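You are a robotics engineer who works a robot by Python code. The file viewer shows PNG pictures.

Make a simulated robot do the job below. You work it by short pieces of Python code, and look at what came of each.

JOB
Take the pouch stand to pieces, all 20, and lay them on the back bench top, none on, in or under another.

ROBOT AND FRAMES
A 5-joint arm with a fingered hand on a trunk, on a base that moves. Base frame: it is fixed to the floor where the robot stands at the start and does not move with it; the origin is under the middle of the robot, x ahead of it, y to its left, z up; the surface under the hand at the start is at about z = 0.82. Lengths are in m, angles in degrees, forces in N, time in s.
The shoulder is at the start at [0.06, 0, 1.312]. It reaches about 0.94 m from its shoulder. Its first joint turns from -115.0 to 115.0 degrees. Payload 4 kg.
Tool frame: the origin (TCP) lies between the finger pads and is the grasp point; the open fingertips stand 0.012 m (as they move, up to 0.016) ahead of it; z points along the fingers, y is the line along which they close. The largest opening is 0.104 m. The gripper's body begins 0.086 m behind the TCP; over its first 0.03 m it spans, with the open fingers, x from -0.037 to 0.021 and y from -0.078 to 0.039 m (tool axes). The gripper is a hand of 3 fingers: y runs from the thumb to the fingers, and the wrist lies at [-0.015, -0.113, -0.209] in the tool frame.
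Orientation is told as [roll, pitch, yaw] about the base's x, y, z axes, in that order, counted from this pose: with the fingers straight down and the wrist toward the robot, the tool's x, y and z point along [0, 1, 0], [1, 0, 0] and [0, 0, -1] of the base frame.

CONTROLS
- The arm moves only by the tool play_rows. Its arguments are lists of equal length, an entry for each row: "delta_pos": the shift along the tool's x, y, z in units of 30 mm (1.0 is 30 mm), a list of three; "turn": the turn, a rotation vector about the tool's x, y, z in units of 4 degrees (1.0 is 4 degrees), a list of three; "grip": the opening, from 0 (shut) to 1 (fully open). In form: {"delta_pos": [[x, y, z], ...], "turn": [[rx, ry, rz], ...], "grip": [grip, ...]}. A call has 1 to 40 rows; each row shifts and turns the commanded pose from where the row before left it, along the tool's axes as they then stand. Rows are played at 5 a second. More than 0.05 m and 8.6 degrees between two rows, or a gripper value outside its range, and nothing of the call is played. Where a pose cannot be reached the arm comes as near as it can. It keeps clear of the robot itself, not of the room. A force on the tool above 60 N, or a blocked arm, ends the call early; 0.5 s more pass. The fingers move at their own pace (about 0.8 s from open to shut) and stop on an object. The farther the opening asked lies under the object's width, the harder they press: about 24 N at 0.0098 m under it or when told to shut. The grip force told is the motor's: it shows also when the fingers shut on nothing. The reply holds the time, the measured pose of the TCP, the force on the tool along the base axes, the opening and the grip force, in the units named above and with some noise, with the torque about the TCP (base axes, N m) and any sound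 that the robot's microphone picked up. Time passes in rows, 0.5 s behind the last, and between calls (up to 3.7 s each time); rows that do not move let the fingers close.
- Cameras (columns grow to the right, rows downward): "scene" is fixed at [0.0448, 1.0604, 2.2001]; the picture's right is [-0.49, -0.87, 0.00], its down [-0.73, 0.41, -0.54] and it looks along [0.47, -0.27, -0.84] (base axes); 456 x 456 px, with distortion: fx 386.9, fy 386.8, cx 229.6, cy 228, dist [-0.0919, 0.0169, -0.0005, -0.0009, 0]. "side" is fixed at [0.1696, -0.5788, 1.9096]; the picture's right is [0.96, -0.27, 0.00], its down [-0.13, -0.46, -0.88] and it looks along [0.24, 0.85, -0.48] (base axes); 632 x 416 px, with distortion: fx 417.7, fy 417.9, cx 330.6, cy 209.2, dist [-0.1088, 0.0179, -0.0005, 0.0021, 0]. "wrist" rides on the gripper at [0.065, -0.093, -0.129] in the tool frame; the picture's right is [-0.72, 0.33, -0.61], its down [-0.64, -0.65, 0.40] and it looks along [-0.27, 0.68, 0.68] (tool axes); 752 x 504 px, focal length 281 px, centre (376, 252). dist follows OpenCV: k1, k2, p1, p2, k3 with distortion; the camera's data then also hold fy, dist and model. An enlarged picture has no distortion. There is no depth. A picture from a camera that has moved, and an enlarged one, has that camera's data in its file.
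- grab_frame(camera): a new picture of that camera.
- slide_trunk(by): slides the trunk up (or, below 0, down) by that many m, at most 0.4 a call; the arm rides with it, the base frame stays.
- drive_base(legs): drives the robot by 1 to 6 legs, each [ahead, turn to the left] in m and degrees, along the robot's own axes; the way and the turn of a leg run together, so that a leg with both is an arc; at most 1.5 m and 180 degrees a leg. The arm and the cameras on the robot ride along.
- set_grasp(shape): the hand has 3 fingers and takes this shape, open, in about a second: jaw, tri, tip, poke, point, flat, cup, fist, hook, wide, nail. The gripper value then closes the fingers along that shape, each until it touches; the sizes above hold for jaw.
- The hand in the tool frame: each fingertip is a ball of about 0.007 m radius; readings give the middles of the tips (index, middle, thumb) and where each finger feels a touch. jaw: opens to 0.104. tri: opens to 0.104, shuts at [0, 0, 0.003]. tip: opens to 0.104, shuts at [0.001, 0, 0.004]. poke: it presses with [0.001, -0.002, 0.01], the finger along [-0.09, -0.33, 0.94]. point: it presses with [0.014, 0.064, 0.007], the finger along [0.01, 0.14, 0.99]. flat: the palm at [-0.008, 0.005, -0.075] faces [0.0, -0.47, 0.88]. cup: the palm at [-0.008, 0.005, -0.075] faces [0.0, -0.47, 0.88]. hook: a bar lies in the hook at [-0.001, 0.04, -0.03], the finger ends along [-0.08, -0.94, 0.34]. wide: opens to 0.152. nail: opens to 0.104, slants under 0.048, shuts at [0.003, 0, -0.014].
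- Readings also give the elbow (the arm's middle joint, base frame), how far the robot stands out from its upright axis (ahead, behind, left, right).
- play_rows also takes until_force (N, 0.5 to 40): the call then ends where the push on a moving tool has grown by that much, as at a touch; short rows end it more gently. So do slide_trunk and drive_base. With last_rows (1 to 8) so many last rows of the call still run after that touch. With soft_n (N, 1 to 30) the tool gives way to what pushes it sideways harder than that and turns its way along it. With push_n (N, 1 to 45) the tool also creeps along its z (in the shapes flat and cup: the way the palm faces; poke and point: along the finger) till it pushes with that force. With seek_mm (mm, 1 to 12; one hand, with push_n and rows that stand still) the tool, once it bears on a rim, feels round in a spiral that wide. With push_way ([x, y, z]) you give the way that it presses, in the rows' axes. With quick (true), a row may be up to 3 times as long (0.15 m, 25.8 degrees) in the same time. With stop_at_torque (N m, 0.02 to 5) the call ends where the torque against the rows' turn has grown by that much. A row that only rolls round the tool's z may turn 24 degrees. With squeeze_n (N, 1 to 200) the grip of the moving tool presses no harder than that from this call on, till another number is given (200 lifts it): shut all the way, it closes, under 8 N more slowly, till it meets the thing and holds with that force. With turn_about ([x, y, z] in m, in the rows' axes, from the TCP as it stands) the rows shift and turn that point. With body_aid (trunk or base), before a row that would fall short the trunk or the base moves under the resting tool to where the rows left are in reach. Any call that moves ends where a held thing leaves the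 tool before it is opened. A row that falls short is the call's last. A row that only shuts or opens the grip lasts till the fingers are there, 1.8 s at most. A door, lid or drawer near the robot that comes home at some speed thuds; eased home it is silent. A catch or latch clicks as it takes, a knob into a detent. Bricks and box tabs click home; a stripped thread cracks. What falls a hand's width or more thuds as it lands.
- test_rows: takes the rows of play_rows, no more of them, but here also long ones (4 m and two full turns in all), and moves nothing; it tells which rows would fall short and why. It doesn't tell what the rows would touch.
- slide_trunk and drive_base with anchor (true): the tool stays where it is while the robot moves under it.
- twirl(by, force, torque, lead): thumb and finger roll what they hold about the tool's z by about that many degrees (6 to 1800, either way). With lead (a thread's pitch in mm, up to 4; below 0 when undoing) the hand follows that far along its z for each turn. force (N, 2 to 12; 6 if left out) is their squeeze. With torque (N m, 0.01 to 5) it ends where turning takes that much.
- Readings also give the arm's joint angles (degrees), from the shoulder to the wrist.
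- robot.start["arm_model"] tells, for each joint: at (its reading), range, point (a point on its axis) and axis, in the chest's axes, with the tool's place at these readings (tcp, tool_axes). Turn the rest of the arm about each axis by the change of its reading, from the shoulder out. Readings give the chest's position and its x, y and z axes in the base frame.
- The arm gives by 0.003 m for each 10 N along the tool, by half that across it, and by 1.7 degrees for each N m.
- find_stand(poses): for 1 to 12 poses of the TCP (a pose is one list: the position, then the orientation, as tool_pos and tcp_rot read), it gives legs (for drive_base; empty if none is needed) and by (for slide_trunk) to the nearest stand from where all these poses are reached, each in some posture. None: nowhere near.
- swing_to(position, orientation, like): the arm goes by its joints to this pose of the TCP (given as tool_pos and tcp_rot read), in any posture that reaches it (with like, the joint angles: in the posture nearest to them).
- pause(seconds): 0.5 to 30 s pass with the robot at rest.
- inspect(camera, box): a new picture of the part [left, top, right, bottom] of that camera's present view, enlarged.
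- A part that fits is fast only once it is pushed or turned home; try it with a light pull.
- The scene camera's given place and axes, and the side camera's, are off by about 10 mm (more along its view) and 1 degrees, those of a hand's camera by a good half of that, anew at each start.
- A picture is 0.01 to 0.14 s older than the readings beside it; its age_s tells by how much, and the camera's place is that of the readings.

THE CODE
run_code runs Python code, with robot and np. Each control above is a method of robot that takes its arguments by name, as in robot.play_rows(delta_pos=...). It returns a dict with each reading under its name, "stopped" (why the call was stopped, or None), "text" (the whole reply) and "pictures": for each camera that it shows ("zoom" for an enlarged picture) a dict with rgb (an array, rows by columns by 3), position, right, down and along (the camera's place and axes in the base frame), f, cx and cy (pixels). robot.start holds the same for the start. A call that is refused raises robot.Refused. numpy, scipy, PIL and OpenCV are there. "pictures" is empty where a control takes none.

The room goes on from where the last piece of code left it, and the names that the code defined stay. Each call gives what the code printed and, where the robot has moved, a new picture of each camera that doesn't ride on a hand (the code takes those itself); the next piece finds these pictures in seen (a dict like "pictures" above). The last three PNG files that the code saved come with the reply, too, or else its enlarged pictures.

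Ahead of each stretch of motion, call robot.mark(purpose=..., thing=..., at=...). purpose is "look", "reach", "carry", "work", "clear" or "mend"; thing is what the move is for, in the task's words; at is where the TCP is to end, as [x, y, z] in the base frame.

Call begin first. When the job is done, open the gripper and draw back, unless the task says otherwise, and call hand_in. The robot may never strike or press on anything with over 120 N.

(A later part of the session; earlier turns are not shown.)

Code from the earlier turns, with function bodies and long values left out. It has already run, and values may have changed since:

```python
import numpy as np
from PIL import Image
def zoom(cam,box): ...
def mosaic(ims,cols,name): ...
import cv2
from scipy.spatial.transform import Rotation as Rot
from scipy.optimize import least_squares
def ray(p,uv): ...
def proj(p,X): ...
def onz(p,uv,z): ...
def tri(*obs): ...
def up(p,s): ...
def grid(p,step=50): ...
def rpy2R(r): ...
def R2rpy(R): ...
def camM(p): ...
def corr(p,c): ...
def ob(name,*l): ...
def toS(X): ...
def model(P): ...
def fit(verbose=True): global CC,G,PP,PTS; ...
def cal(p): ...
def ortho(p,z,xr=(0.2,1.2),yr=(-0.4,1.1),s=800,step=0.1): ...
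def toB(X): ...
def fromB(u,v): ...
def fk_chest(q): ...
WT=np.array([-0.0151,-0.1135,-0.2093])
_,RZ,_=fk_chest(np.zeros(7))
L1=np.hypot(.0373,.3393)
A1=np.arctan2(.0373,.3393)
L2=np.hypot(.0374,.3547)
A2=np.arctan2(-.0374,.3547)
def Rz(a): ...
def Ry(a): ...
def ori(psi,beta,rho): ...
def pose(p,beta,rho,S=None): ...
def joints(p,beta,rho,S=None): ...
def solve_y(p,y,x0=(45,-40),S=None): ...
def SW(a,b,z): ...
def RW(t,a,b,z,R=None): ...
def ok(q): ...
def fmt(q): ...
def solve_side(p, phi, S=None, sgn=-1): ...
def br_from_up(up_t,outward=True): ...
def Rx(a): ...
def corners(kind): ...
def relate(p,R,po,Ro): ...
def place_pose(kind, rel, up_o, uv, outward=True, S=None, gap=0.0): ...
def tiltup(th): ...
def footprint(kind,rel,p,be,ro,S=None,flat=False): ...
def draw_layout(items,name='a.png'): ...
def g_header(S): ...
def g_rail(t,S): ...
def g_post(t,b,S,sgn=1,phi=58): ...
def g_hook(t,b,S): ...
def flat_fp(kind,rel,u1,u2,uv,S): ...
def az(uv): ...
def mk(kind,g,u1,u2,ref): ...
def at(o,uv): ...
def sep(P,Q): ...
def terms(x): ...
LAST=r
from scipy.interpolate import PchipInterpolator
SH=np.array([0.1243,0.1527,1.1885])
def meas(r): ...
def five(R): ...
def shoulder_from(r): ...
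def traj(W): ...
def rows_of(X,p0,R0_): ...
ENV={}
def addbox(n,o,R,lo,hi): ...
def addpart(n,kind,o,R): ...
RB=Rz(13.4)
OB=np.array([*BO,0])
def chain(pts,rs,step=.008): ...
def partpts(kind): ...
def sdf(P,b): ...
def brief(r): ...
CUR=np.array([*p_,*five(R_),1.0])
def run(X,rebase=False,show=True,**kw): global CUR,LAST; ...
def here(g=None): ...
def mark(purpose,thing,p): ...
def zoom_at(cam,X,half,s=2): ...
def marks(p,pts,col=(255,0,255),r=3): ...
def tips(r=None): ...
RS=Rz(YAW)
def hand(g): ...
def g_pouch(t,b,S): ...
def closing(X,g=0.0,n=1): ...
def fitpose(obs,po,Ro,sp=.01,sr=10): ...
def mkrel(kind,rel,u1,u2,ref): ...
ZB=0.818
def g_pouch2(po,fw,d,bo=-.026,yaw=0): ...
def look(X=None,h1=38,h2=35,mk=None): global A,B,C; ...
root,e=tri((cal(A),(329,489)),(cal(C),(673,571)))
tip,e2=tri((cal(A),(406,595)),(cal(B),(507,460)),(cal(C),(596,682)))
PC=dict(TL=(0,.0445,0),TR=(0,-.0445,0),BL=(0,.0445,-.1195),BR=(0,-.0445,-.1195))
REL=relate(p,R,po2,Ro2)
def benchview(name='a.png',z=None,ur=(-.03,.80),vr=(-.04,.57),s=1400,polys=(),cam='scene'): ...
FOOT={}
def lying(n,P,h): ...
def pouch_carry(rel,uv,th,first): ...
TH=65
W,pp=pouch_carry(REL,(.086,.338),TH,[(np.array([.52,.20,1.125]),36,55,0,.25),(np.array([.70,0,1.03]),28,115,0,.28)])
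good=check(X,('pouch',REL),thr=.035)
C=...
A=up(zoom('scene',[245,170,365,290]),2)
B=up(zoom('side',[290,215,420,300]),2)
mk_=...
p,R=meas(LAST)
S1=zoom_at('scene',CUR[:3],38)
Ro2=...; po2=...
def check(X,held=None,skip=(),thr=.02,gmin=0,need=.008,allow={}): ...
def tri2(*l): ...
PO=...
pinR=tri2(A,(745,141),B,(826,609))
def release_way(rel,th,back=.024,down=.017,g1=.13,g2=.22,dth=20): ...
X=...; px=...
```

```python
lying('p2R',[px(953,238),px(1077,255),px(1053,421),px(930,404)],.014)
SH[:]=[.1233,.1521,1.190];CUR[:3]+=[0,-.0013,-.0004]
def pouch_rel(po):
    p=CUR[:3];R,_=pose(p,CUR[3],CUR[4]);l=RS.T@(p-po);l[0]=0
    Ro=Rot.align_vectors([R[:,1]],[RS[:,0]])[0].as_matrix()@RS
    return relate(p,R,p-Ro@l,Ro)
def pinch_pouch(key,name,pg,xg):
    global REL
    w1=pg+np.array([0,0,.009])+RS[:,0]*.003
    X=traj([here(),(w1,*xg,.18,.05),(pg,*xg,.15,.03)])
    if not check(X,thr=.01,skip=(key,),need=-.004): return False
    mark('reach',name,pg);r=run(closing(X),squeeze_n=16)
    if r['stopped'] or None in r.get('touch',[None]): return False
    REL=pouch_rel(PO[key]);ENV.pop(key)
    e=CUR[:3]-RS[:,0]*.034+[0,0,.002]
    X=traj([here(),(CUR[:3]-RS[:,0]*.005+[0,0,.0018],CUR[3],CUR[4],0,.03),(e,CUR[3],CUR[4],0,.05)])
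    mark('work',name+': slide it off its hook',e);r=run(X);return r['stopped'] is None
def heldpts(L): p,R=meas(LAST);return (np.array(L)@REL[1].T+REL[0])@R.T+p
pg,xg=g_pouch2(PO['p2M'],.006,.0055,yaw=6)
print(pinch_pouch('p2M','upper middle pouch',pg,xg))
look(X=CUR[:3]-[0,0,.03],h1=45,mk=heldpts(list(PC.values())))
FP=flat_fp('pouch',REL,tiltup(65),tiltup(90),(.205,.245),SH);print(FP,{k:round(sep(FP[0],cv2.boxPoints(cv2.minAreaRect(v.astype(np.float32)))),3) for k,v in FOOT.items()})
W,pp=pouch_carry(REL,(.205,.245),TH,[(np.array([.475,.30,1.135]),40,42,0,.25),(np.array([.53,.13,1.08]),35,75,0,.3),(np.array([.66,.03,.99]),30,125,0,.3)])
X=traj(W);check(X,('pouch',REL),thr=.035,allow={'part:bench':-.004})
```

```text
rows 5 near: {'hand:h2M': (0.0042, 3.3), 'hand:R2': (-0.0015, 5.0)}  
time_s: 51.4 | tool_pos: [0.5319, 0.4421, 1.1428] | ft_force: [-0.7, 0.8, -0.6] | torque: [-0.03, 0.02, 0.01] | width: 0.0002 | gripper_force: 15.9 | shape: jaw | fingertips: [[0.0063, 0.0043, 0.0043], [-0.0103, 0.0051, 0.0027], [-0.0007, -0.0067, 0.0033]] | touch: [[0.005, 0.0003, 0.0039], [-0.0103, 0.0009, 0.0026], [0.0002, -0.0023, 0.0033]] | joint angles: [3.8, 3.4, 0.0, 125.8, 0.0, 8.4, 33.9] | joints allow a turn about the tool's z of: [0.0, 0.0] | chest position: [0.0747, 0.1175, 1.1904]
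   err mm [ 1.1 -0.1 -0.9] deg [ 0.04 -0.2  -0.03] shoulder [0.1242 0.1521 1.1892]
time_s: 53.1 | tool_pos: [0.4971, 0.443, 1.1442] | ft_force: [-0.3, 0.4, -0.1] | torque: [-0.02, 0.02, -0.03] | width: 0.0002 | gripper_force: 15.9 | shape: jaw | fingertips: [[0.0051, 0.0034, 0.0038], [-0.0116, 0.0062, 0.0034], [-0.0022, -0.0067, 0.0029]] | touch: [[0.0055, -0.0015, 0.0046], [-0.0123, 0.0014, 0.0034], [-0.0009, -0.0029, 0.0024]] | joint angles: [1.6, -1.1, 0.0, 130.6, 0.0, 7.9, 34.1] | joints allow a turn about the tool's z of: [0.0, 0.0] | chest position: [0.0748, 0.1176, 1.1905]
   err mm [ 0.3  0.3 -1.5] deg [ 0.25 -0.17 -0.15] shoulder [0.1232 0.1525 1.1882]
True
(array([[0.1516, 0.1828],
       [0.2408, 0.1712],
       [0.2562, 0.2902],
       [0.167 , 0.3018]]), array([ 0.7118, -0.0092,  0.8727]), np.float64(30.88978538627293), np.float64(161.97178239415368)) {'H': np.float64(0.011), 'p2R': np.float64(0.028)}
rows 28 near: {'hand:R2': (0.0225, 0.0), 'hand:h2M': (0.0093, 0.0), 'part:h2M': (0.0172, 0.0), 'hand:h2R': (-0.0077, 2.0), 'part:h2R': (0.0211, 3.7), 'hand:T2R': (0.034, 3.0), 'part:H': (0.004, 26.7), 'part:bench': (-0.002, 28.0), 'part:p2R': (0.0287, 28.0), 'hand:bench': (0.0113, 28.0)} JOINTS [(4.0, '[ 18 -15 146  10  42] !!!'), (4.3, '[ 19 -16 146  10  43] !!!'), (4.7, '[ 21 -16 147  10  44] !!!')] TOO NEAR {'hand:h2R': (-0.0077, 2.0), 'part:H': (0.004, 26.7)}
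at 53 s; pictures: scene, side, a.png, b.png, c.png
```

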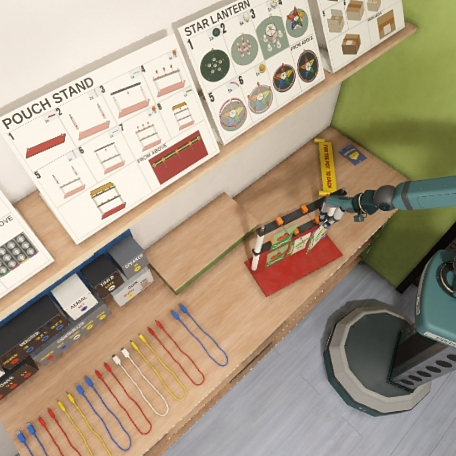

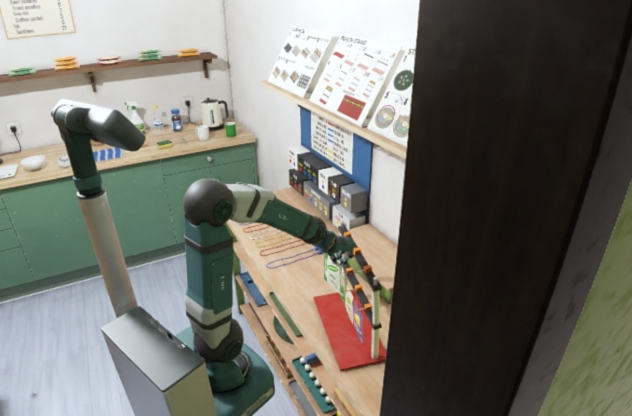

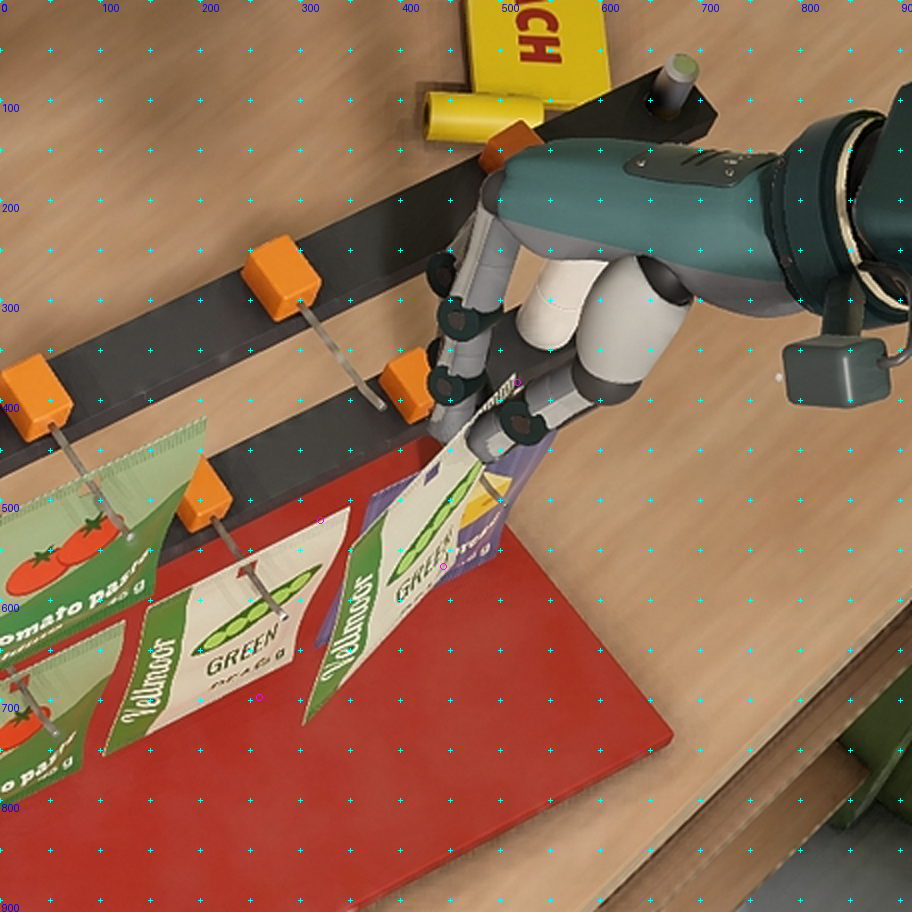

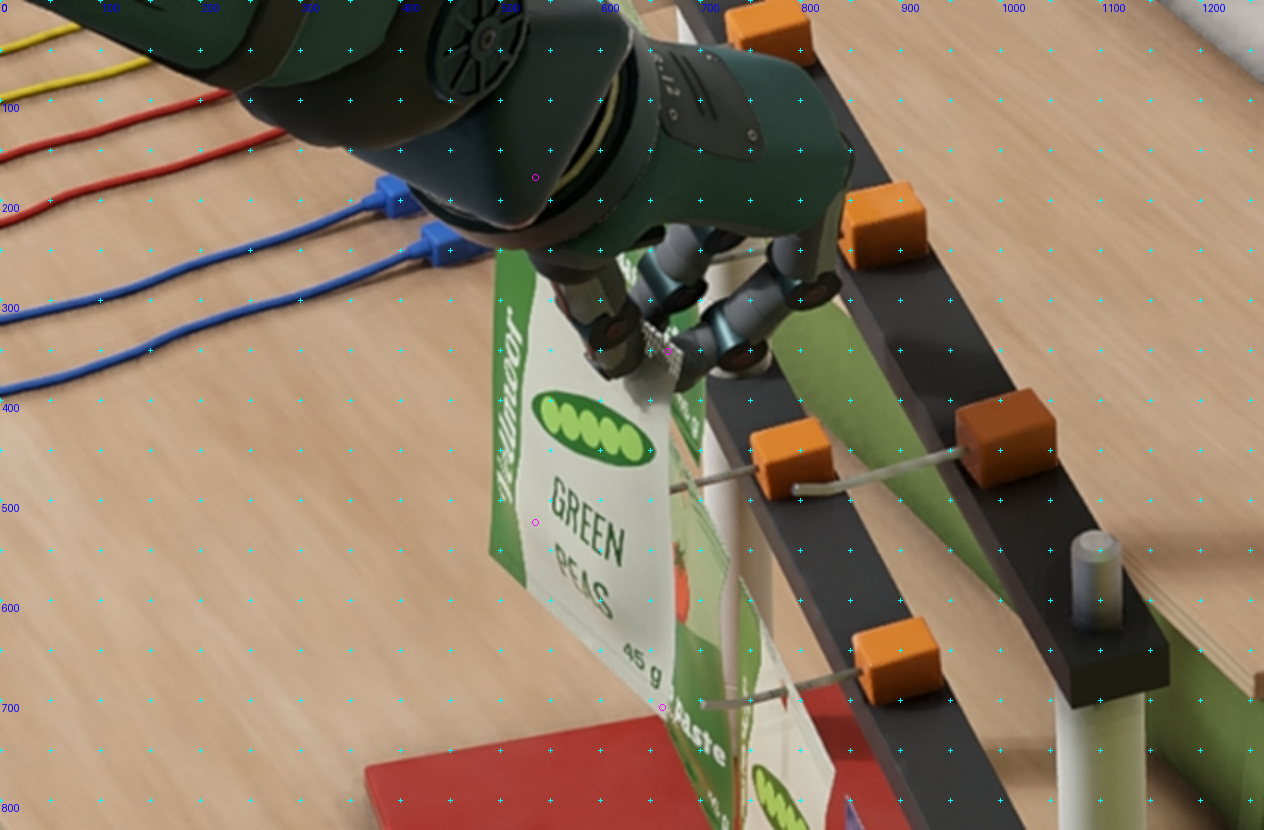

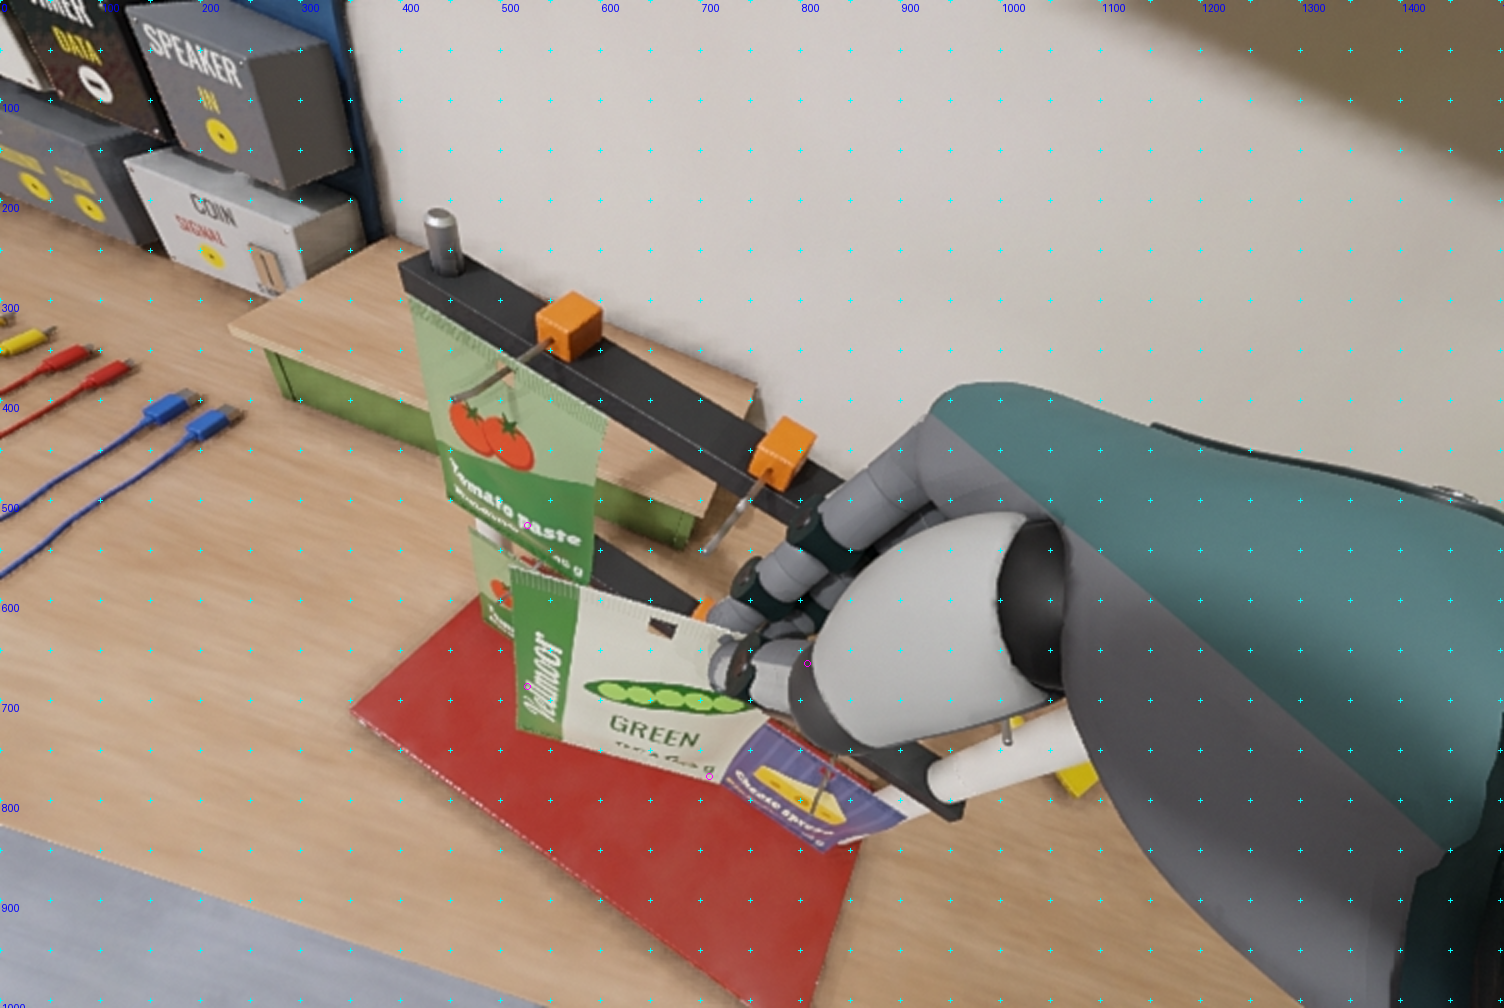

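```python
p,R=meas(LAST)
po2,Ro2=fitpose([(PC['TL'],A,(350,544)),(PC['TL'],C,(510,564)),(PC['TR'],A,(516,373)),(PC['TR'],B,(682,353)),(PC['BL'],A,(303,724)),(PC['BL'],B,(489,552)),(PC['BL'],C,(516,728)),(PC['BR'],B,(670,722)),(PC['BR'],C,(721,784))],p+R@REL[0],R@REL[1],sr=30)
REL=relate(p,R,po2,Ro2);print(REL)
def oris(c):
    R0b=Rot.from_euler('ZYZ',np.c_[np.zeros(len(c)),180-c[:,3],c[:,4]],degrees=True).as_matrix()@RZ
    w=R0b@WT;d=c[:,:2]-SH[:2];psi=np.arctan2(d[:,1],d[:,0])+np.arcsin(w[:,1]/np.linalg.norm(d,axis=1))
    return Rot.from_euler('z',psi[:,None]).as_matrix()@R0b,psi
def clear_along(c,Hs,Pp,boxes):
    R,psi=oris(c);Wp=c[:,:3]+R@WT;W=Wp-SH;r=np.hypot(W[:,0],W[:,1]);D=np.hypot(r,W[:,2])
    e=np.arccos(np.clip((D*D-L1*L1-L2*L2)/(2*L1*L2),-1,1));t=np.arctan2(r,W[:,2])-np.arctan2(L2*np.sin(e),L1+L2*np.cos(e))
    q2=np.degrees(t-A1);q4=np.degrees(e+A1-A2);q6=180-c[:,3]-q2-q4
    jv=np.maximum(-14-q2,0)+np.maximum(q4-143,0)+np.maximum(np.abs(q6)-108,0)+np.maximum(D-.69,0)*500+np.maximum(np.abs(c[:,4])-169,0)
    E=SH+L1*np.c_[np.sin(t)*np.cos(psi),np.sin(t)*np.sin(psi),np.cos(t)]
    L=np.vstack([Hs,Pp]);P=np.einsum('nij,kj->nki',R,L[:,:3])+c[:,None,:3];f=np.linspace(0,1,8)[1:]
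    P=np.concatenate([P,Wp[:,None]+(E-Wp)[:,None]*f[None,:,None]],1);rad=np.r_[L[:,3],.05+.015*f];Pf=P.reshape(-1,3)
    return np.stack([(sdf(Pf,b).reshape(len(c),-1)-rad).min(1) for b in boxes],1),jv,R
def plan(head,vias,tail,held=None,want=.03,skip=()):
    # head/tail: fixed waypoints; vias: free ones. Shortest smooth path that keeps its distance.
    g=max(w[3] for w in vias);Hs=hand(g)[::2];Pp=np.zeros((0,4))
    if held:
        P=partpts(held[0]);P=P[np.unique(np.r_[np.arange(0,len(P),3),[np.abs(P-c).sum(1).argmin() for c in corners(held[0])]])]@held[1][1].T+held[1][0];Pp=np.c_[P,np.zeros(len(P))]
    boxes=[b for n,bs in ENV.items() if n not in skip for b in bs];sc=np.array([1,1,1,300,300])
    mkW=lambda x:head+[(v[:3],v[3],v[4],w[3],w[4]) for v,w in zip(x.reshape(-1,5)*sc,vias)]+tail
    a=np.array([[*head[-1][0],*head[-1][1:3]],[*tail[0][0],*tail[0][1:3]]]);ends=clear_along(a,Hs,Pp,boxes)[0];N=46
    def res(x):
        W=mkW(x);X=np.array([[*w[0],w[1],w[2]] for w in W],float);Rw=Rot.from_matrix(oris(X)[0]);th=np.maximum(np.degrees((Rw[:-1].inv()*Rw[1:]).magnitude()),np.abs(np.diff(X[:,4]))*.9)
        T=np.r_[0,np.cumsum(np.maximum.reduce([np.linalg.norm(np.diff(X[:,:3],axis=0),axis=1)/[w[4] for w in W[1:]],th/36,np.full(len(th),.2)]))]
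        c=PchipInterpolator(T,X)(np.linspace(T[len(head)-1],T[-len(tail)],N));d,jv,R=clear_along(c,Hs,Pp,boxes)
        lim=np.minimum(want,np.minimum(ends[0]+.25*np.linalg.norm(c[:,:3]-a[0,:3],axis=1)[:,None],ends[1]+.25*np.linalg.norm(c[:,:3]-a[1,:3],axis=1)[:,None]))
        st_=np.diff(c/sc,axis=0)
        return np.r_[np.maximum(lim-d,0).max(1)*25,jv*.05,st_.ravel()*np.sqrt(N),np.diff(st_,axis=0).ravel()*15]
    s=least_squares(res,np.ravel([np.array([*w[0],w[1],w[2]])/sc for w in vias]),diff_step=None,max_nfev=25,x_scale=.05)
    W=mkW(s.x);print('vias',[(w[0].round(3).tolist(),round(w[1]),round(w[2])) for w in W[len(head):-len(tail)]]);return W
def seps(P): return {k:round(float(sep(P,cv2.boxPoints(cv2.minAreaRect(v.astype(np.float32))))),3) for k,v in FOOT.items()}
for th in (60,65):
    for uv in ((.2,.235),(.21,.225),(.2,.215)):
        FP=flat_fp('pouch',REL,tiltup(th),tiltup(90),uv,SH);Rp,_=pose(*FP[1:]);print(th,uv,FP[0].round(3).tolist(),round(FP[2]),round(FP[3]),seps(FP[0]),((hand(0)[:,:3]@Rp.T+FP[1])[:,2]-hand(0)[:,3]).min()-ZB)
```

```text
shift mm [-4.1 -2.9 -0.9] turn [-1.7  2.   9.8] res mm [ 0.6 -0.1  0.3  0.1 -0.6  0.3  0.  -0.2  0.2 -0.1  0.6  0.4  0.8  0.2 -1.1 -0.8 -1.3 -0.2]
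(array([ 0.0237, -0.0044,  0.0046]), array([[ 0.1424,  0.9051,  0.4007],
       [ 0.9846, -0.1711,  0.0366],
       [ 0.1017,  0.3893, -0.9155]]))
60 (0.2, 0.235) [[0.146, 0.17], [0.235, 0.158], [0.251, 0.277], [0.162, 0.289]] 20 167 {'H': 0.024, 'p2R': 0.025} 0.02972481580739561
60 (0.21, 0.225) [[0.155, 0.161], [0.244, 0.148], [0.261, 0.267], [0.172, 0.279]] 20 167 {'H': 0.024, 'p2R': 0.037} 0.02972481580739561
60 (0.2, 0.215) [[0.147, 0.149], [0.236, 0.139], [0.251, 0.258], [0.161, 0.269]] 20 167 {'H': 0.038, 'p2R': 0.027} 0.02972481580739561
65 (0.2, 0.235) [[0.153, 0.168], [0.243, 0.165], [0.247, 0.285], [0.157, 0.288]] 24 174 {'H': 0.021, 'p2R': 0.021} 0.017894439859023614
65 (0.21, 0.225) [[0.162, 0.158], [0.252, 0.155], [0.257, 0.275], [0.167, 0.278]] 24 174 {'H': 0.022, 'p2R': 0.032} 0.017894439859023614
65 (0.2, 0.215) [[0.154, 0.147], [0.244, 0.146], [0.246, 0.266], [0.156, 0.267]] 24 174 {'H': 0.036, 'p2R': 0.021} 0.017894439859023614
at 53 s; pictures: none, as the robot has not moved
```

```python
def up_for(rel,be,ro): return rel[1].T@(ori(0,be,ro).T@[0,0,1.])
def pouch_place(rel,uv,th=66,romax=166):
    be,ro=br_from_up(rel[1]@tiltup(th))
    if abs(ro)>romax or ro<0: ro=romax
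    u1=up_for(rel,be,ro);pp,be,ro=place_pose('pouch',rel,u1,uv,gap=-.003);P=flat_fp('pouch',rel,u1,tiltup(90),uv,SH)[0]
    Rp,_=pose(pp,be,ro);h=(Rp@rel[1])[:,2].copy();h[2]=0;h/=np.linalg.norm(h)
    print('place',pp,round(be),round(ro),'up',u1.round(2),P.round(3).tolist(),seps(P))
    return [(pp-h*.003+[0,0,.055],be-3,ro-5,0,.25),(pp,be,ro,0,.09)],P
def release_way(rel,back=.024,down=.016,g1=.13,g2=.22):
    p=CUR[:3].copy();be,ro=CUR[3:5];R,_=pose(p,be,ro);h=(R@rel[1])[:,2].copy();h[2]=0;h/=np.linalg.norm(h)
    return [here(),(p+h*.001-[0,0,.003],be-2,ro-2,g1,.012),(p+h*back-[0,0,down],be-11,ro-16,g2,.06),(p+h*(back+.02)+[0,0,.03],be-11,ro-40,g2,.14)]
tail,P=pouch_place(REL,(.203,.232))
W=plan([here()],[(np.array([.485,.30,1.17]),34,42,0,.25),(np.array([.55,.12,1.10]),30,85,0,.3),(np.array([.66,.02,1.0]),26,135,0,.3)],tail,('pouch',REL))
X=traj(W)
if check(X,('pouch',REL),thr=.03,allow={'part:bench':-.005}):
    mark('carry','upper middle pouch to the bench top',tail[-1][0]);r=run(X)
    A=zoom_at('scene',CUR[:3],38);C=up(robot.grab_frame(camera='wrist')['pictures']['wrist'],2)
    Image.fromarray(marks(A,heldpts(list(PC.values())))['rgb']).save('a.png');Image.fromarray(marks(C,heldpts(list(PC.values())))['rgb']).save('c.png')
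```

```text
place [ 0.6997 -0.0161  0.8728] 25 166 up [-0.9   0.06  0.44] [[0.147, 0.169], [0.237, 0.157], [0.253, 0.276], [0.164, 0.288]] {'H': 0.024, 'p2R': 0.027}
vias [([0.463, 0.354, 1.192], 28, 46), ([0.531, 0.14, 1.093], 17, 80), ([0.66, 0.028, 0.981], 20, 135)]
rows 30 near: {'hand:R2': (0.0225, 0.0), 'hand:h2M': (0.0093, 0.0), 'part:h2M': (0.0211, 0.0), 'hand:h2R': (0.0274, 2.3), 'part:h2R': (0.0262, 6.7), 'part:R2': (0.0284, 9.7), 'part:H': (0.0172, 28.3), 'part:bench': (-0.003, 30.0), 'part:p2R': (0.0275, 30.0), 'hand:bench': (0.0174, 30.0)}  
time_s: 59.4 | tool_pos: [0.7016, -0.0161, 0.8721] | ft_force: [-0.3, -0.3, -0.3] | torque: [-0.02, 0.02, 0.0] | width: 0.0002 | gripper_force: 16.0 | shape: jaw | fingertips: [[0.0064, 0.0032, 0.0042], [-0.0116, 0.0059, 0.0028], [0.0004, -0.0071, 0.0027]] | touch: [[0.0075, -0.0007, 0.0041], [-0.0108, 0.0007, 0.0029], [0.0012, -0.002, 0.0035]] | joint angles: [51.2, 50.6, 0.0, 104.9, 0.0, -0.7, 165.8] | joints allow a turn about the tool's z of: [0.0, 0.0] | chest position: [0.0749, 0.1173, 1.1905]
   err mm [ 1.9  0.  -0.7] deg [-0.05  0.19  0.29] shoulder [0.1239 0.1521 1.1897]
at 59 s; pictures: scene, side, a.png, c.png
```

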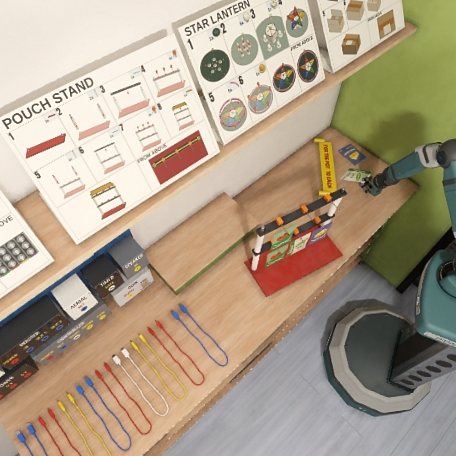

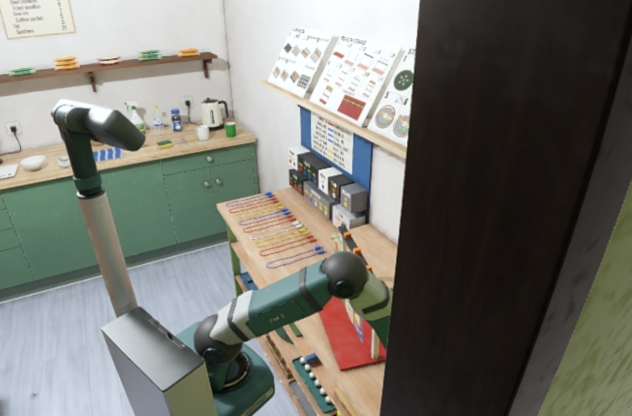

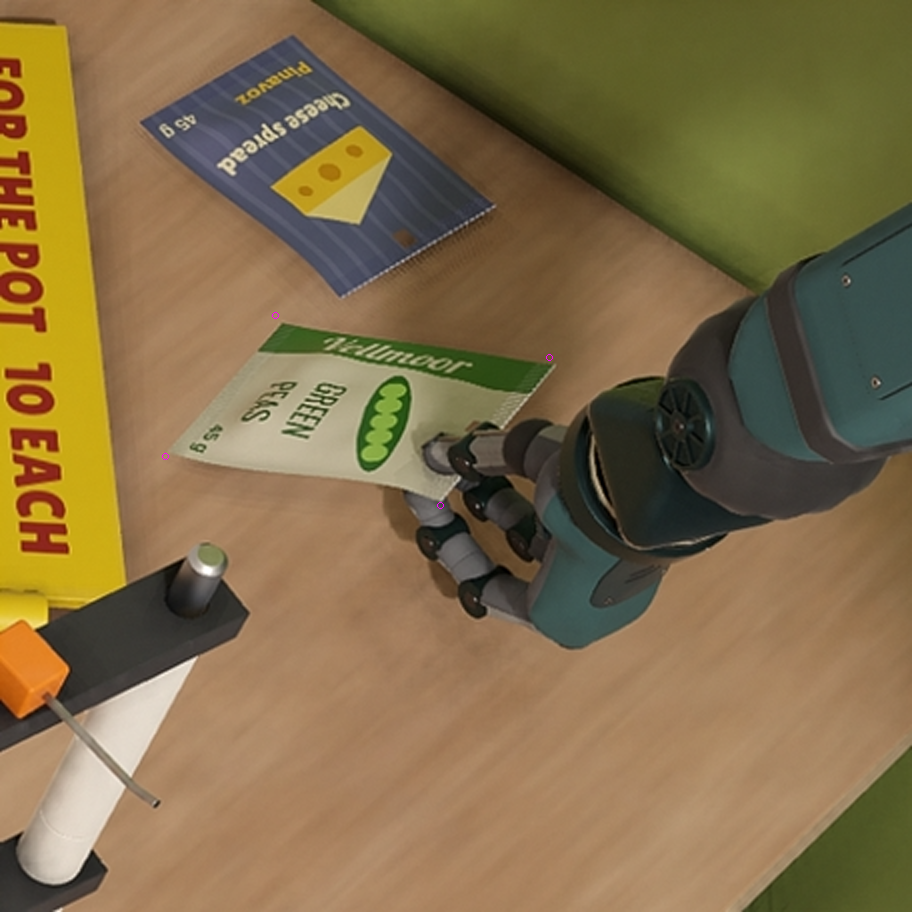

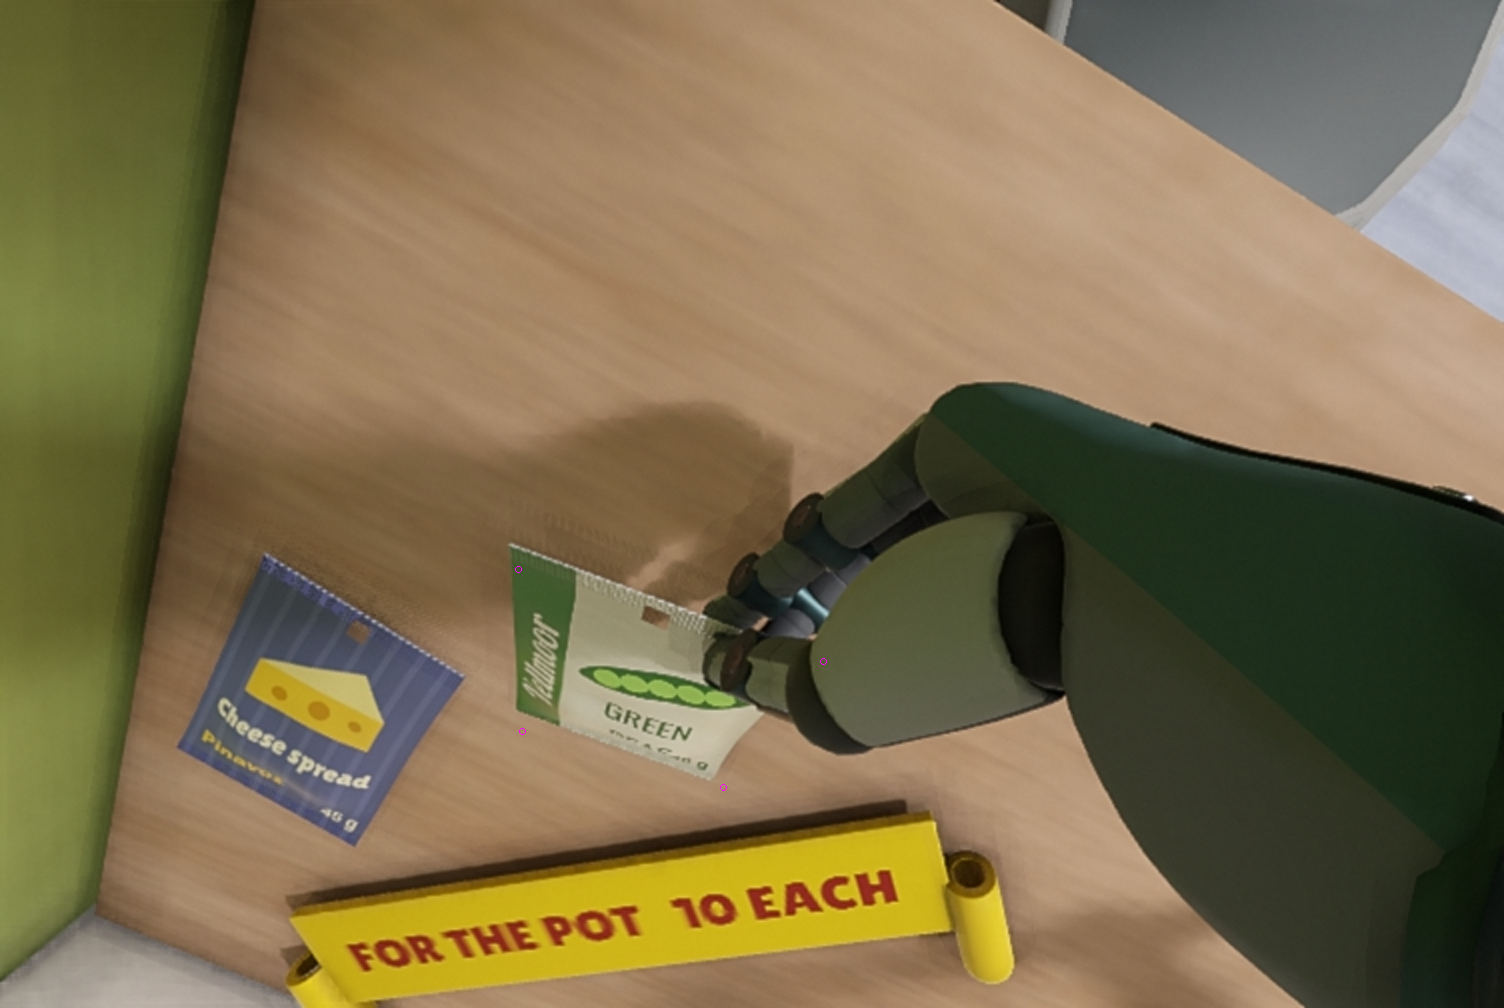

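```python
X=traj(release_way(REL))
if check(X,allow={'hand:bench':.003}):
    mark('clear','upper middle pouch',X[-1,:3]);r=run(X);lying('p2M',P,.014)
    po=PO['p2L'];pg,xg=g_pouch2(po,.007,.005,yaw=9);pre=pg+np.array([0,0,.026])+RS[:,0]*.005
    W=plan([here()],[(np.array([.56,.12,1.10]),30,80,.22,.3),(np.array([.52,.36,1.215]),40,50,.22,.3)],[(pre+[-.002,-.012,.018],*xg,.21,.25),(pre,*xg,.2,.12)])
    X=traj(W)
    if r['stopped'] is None and check(X):
        mark('reach','upper left pouch',pg);r=run(X)
        look(h1=45,mk=[po+RS@[0,s*.0445,0] for s in(-1,0,1)]+list(tips()));px=benchview('a.png',polys=[P])
```

```text
rows 8 near: {'hand:bench': (0.0091, 4.0)}  
time_s: 61.5 | tool_pos: [0.6592, -0.0316, 0.9024] | ft_force: [-0.3, -0.9, -0.5] | torque: [0.02, 0.01, 0.01] | width: 0.0241 | gripper_force: 0.0 | shape: jaw | fingertips: [[0.0058, 0.0191, 0.0042], [-0.0107, 0.0174, 0.0038], [0.0003, -0.0195, 0.0024]] | joint angles: [56.4, 43.9, 0.0, 105.4, 0.0, 16.3, 126.2] | joints allow a turn about the tool's z of: [0.0, 0.0] | chest position: [0.0748, 0.1174, 1.1904]
   err mm [ 0.8 -0.1 -0.4] deg [ 0.02 -0.17 -0.04] shoulder [0.1232 0.1518 1.1894]
vias [([0.571, 0.131, 1.033], 25, 96), ([0.494, 0.382, 1.196], 38, 63)]
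rows 23 near: {'hand:p2L': (0.0119, 23.0), 'hand:h2L': (0.0119, 23.0), 'hand:R2': (0.017, 23.0)}  
time_s: 66.5 | tool_pos: [0.5368, 0.5438, 1.1693] | ft_force: [-0.2, 0.5, -0.5] | torque: [-0.06, -0.02, 0.04] | width: 0.0193 | gripper_force: 0.0 | shape: jaw | fingertips: [[0.0059, 0.0178, 0.0044], [-0.0108, 0.0167, 0.0043], [-0.0001, -0.0192, 0.003]] | joint angles: [-4.4, 10.4, 0.0, 114.0, 0.0, 10.3, 41.6] | joints allow a turn about the tool's z of: [0.0, 0.0] | chest position: [0.0747, 0.1175, 1.1905]
   err mm [ 0.8  1.5 -0.6] deg [-0.06 -0.11 -0.  ] shoulder [0.1239 0.1529 1.1888]
at 66 s; pictures: scene, side, b.png, c.png, a.png
```

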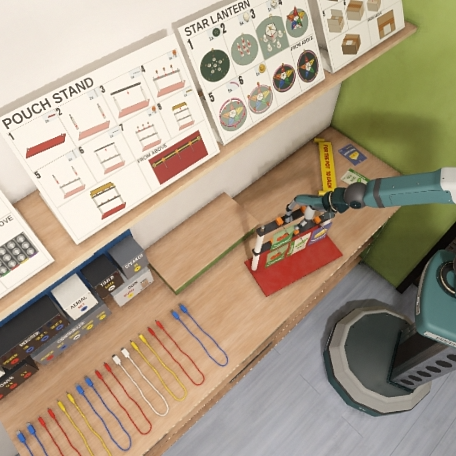

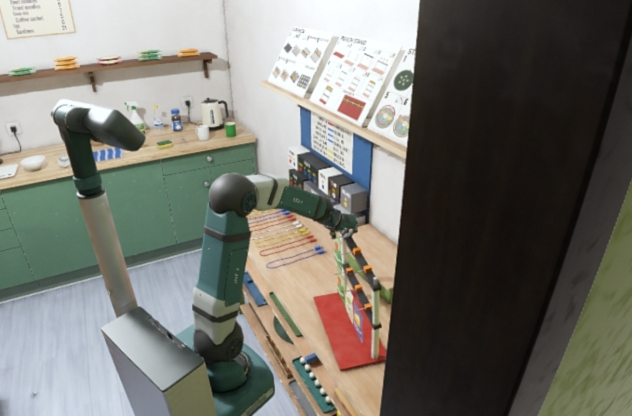

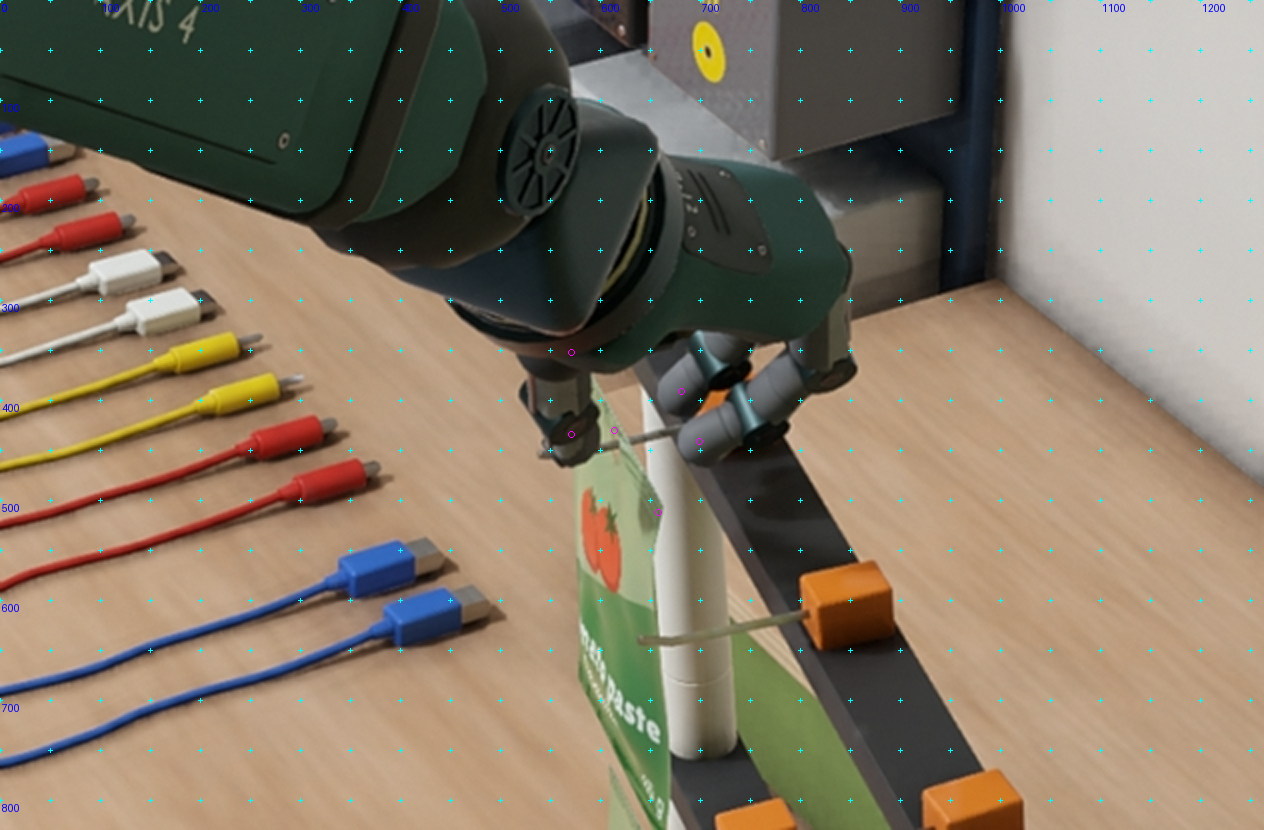

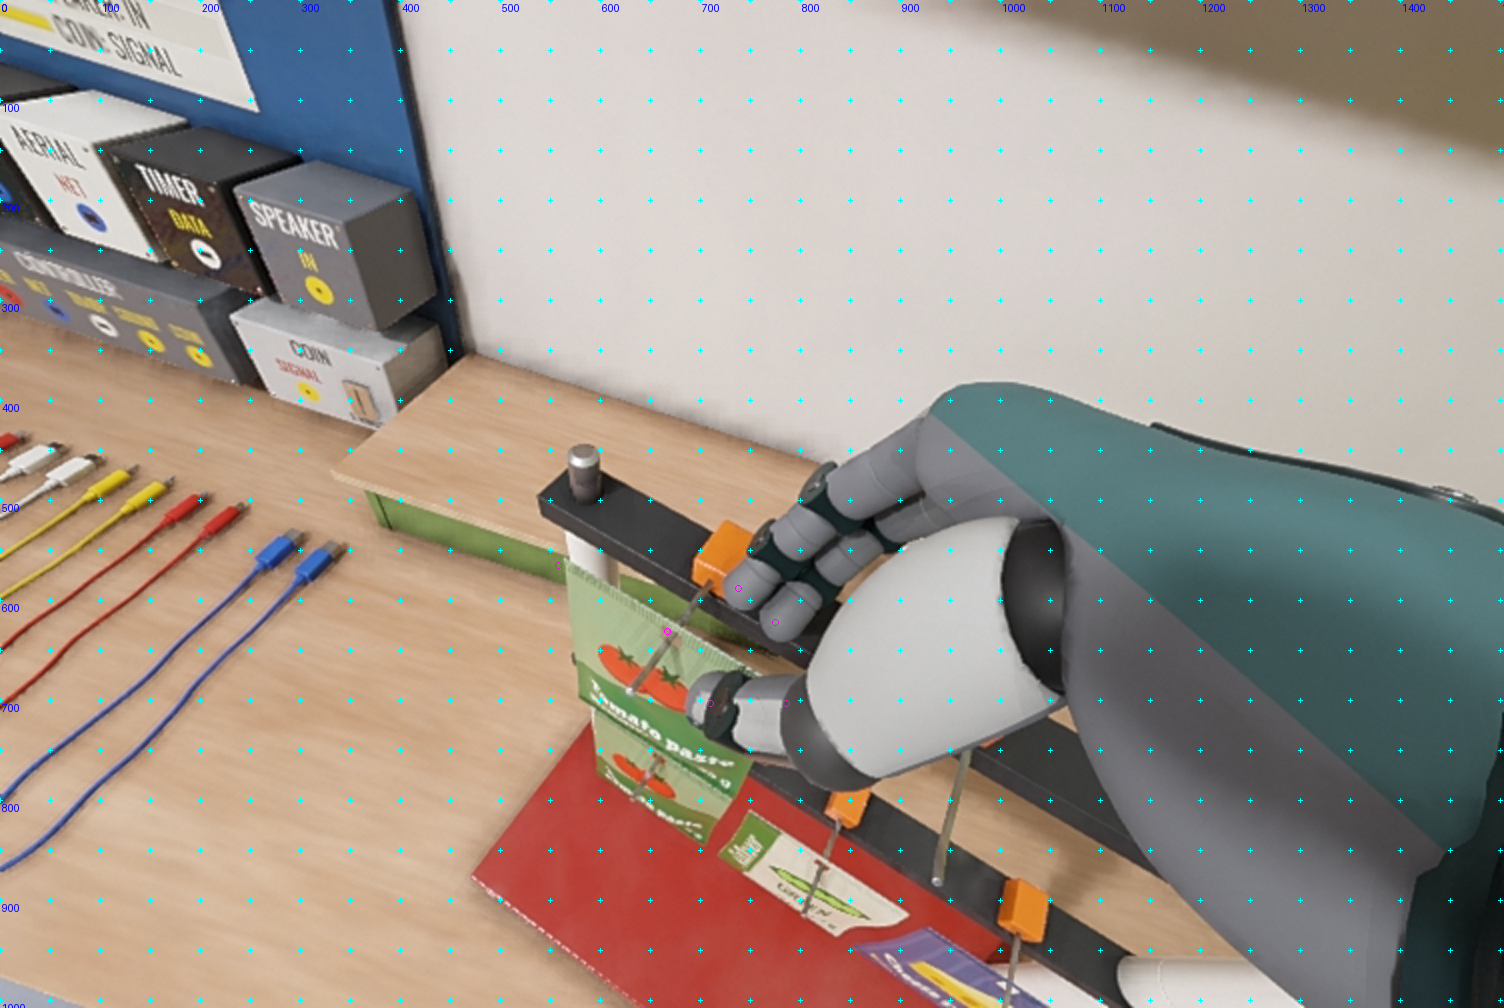

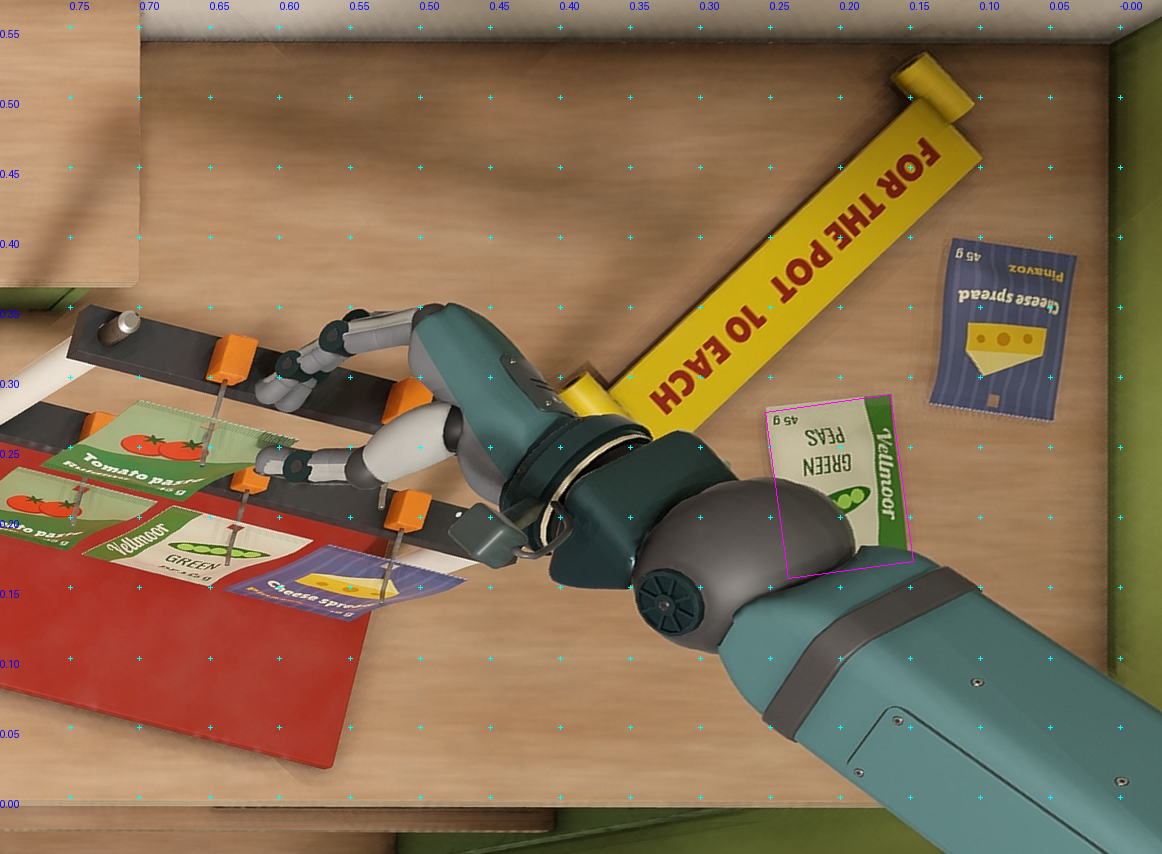

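```python
PO['p2L']=PO['p2L']+RS[:,0]*.001+[0,0,.0004]
pg,xg=g_pouch2(PO['p2L'],.006,.005,bo=-.027,yaw=9)
print(pinch_pouch('p2L','upper left pouch',pg,xg))
look(X=CUR[:3]-[0,0,.04],h1=45,mk=heldpts(list(PC.values())))
```

```text
rows 5 near: {'hand:h2L': (0.0046, 3.7), 'hand:R2': (-0.0024, 4.7)}  
time_s: 68.8 | tool_pos: [0.5339, 0.5417, 1.1446] | ft_force: [-0.3, 0.6, -0.5] | torque: [-0.02, -0.01, -0.03] | width: 0.0007 | gripper_force: 11.5 | shape: jaw | fingertips: [[0.0063, 0.0037, 0.004], [-0.0113, 0.0063, 0.0026], [0.0, -0.0075, 0.0027]] | touch: [[0.0053, -0.0001, 0.0037], [-0.0116, -0.0001, 0.0027], [-0.0005, -0.0028, 0.0037]] | joint angles: [-4.5, 12.3, 0.0, 116.1, 0.0, 6.7, 41.1] | joints allow a turn about the tool's z of: [0.0, 0.0] | chest position: [0.0746, 0.1175, 1.1904]
   err mm [0.9 0.3 0.3] deg [-0.22 -0.13  0.07] shoulder [0.124  0.1522 1.1903]
time_s: 70.5 | tool_pos: [0.5003, 0.5422, 1.1466] | ft_force: [0.1, 0.0, -1.0] | torque: [0.02, 0.0, -0.01] | width: 0.0006 | gripper_force: 11.2 | shape: jaw | fingertips: [[0.0051, 0.0038, 0.0042], [-0.0113, 0.0063, 0.0026], [0.0, -0.0075, 0.0027]] | touch: [[0.0053, -0.0001, 0.0031], [-0.0106, 0.0004, 0.0032], [-0.0001, -0.0014, 0.0029]] | joint angles: [-6.7, 8.5, 0.0, 120.7, 0.0, 5.7, 41.3] | joints allow a turn about the tool's z of: [0.0, 0.0] | chest position: [0.0748, 0.1176, 1.1904]
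   err mm [1.3 0.4 0.3] deg [ 0.06  0.01 -0.09] shoulder [0.1233 0.1532 1.1895]
True
at 71 s; pictures: scene, side, a.png, b.png, c.png
```

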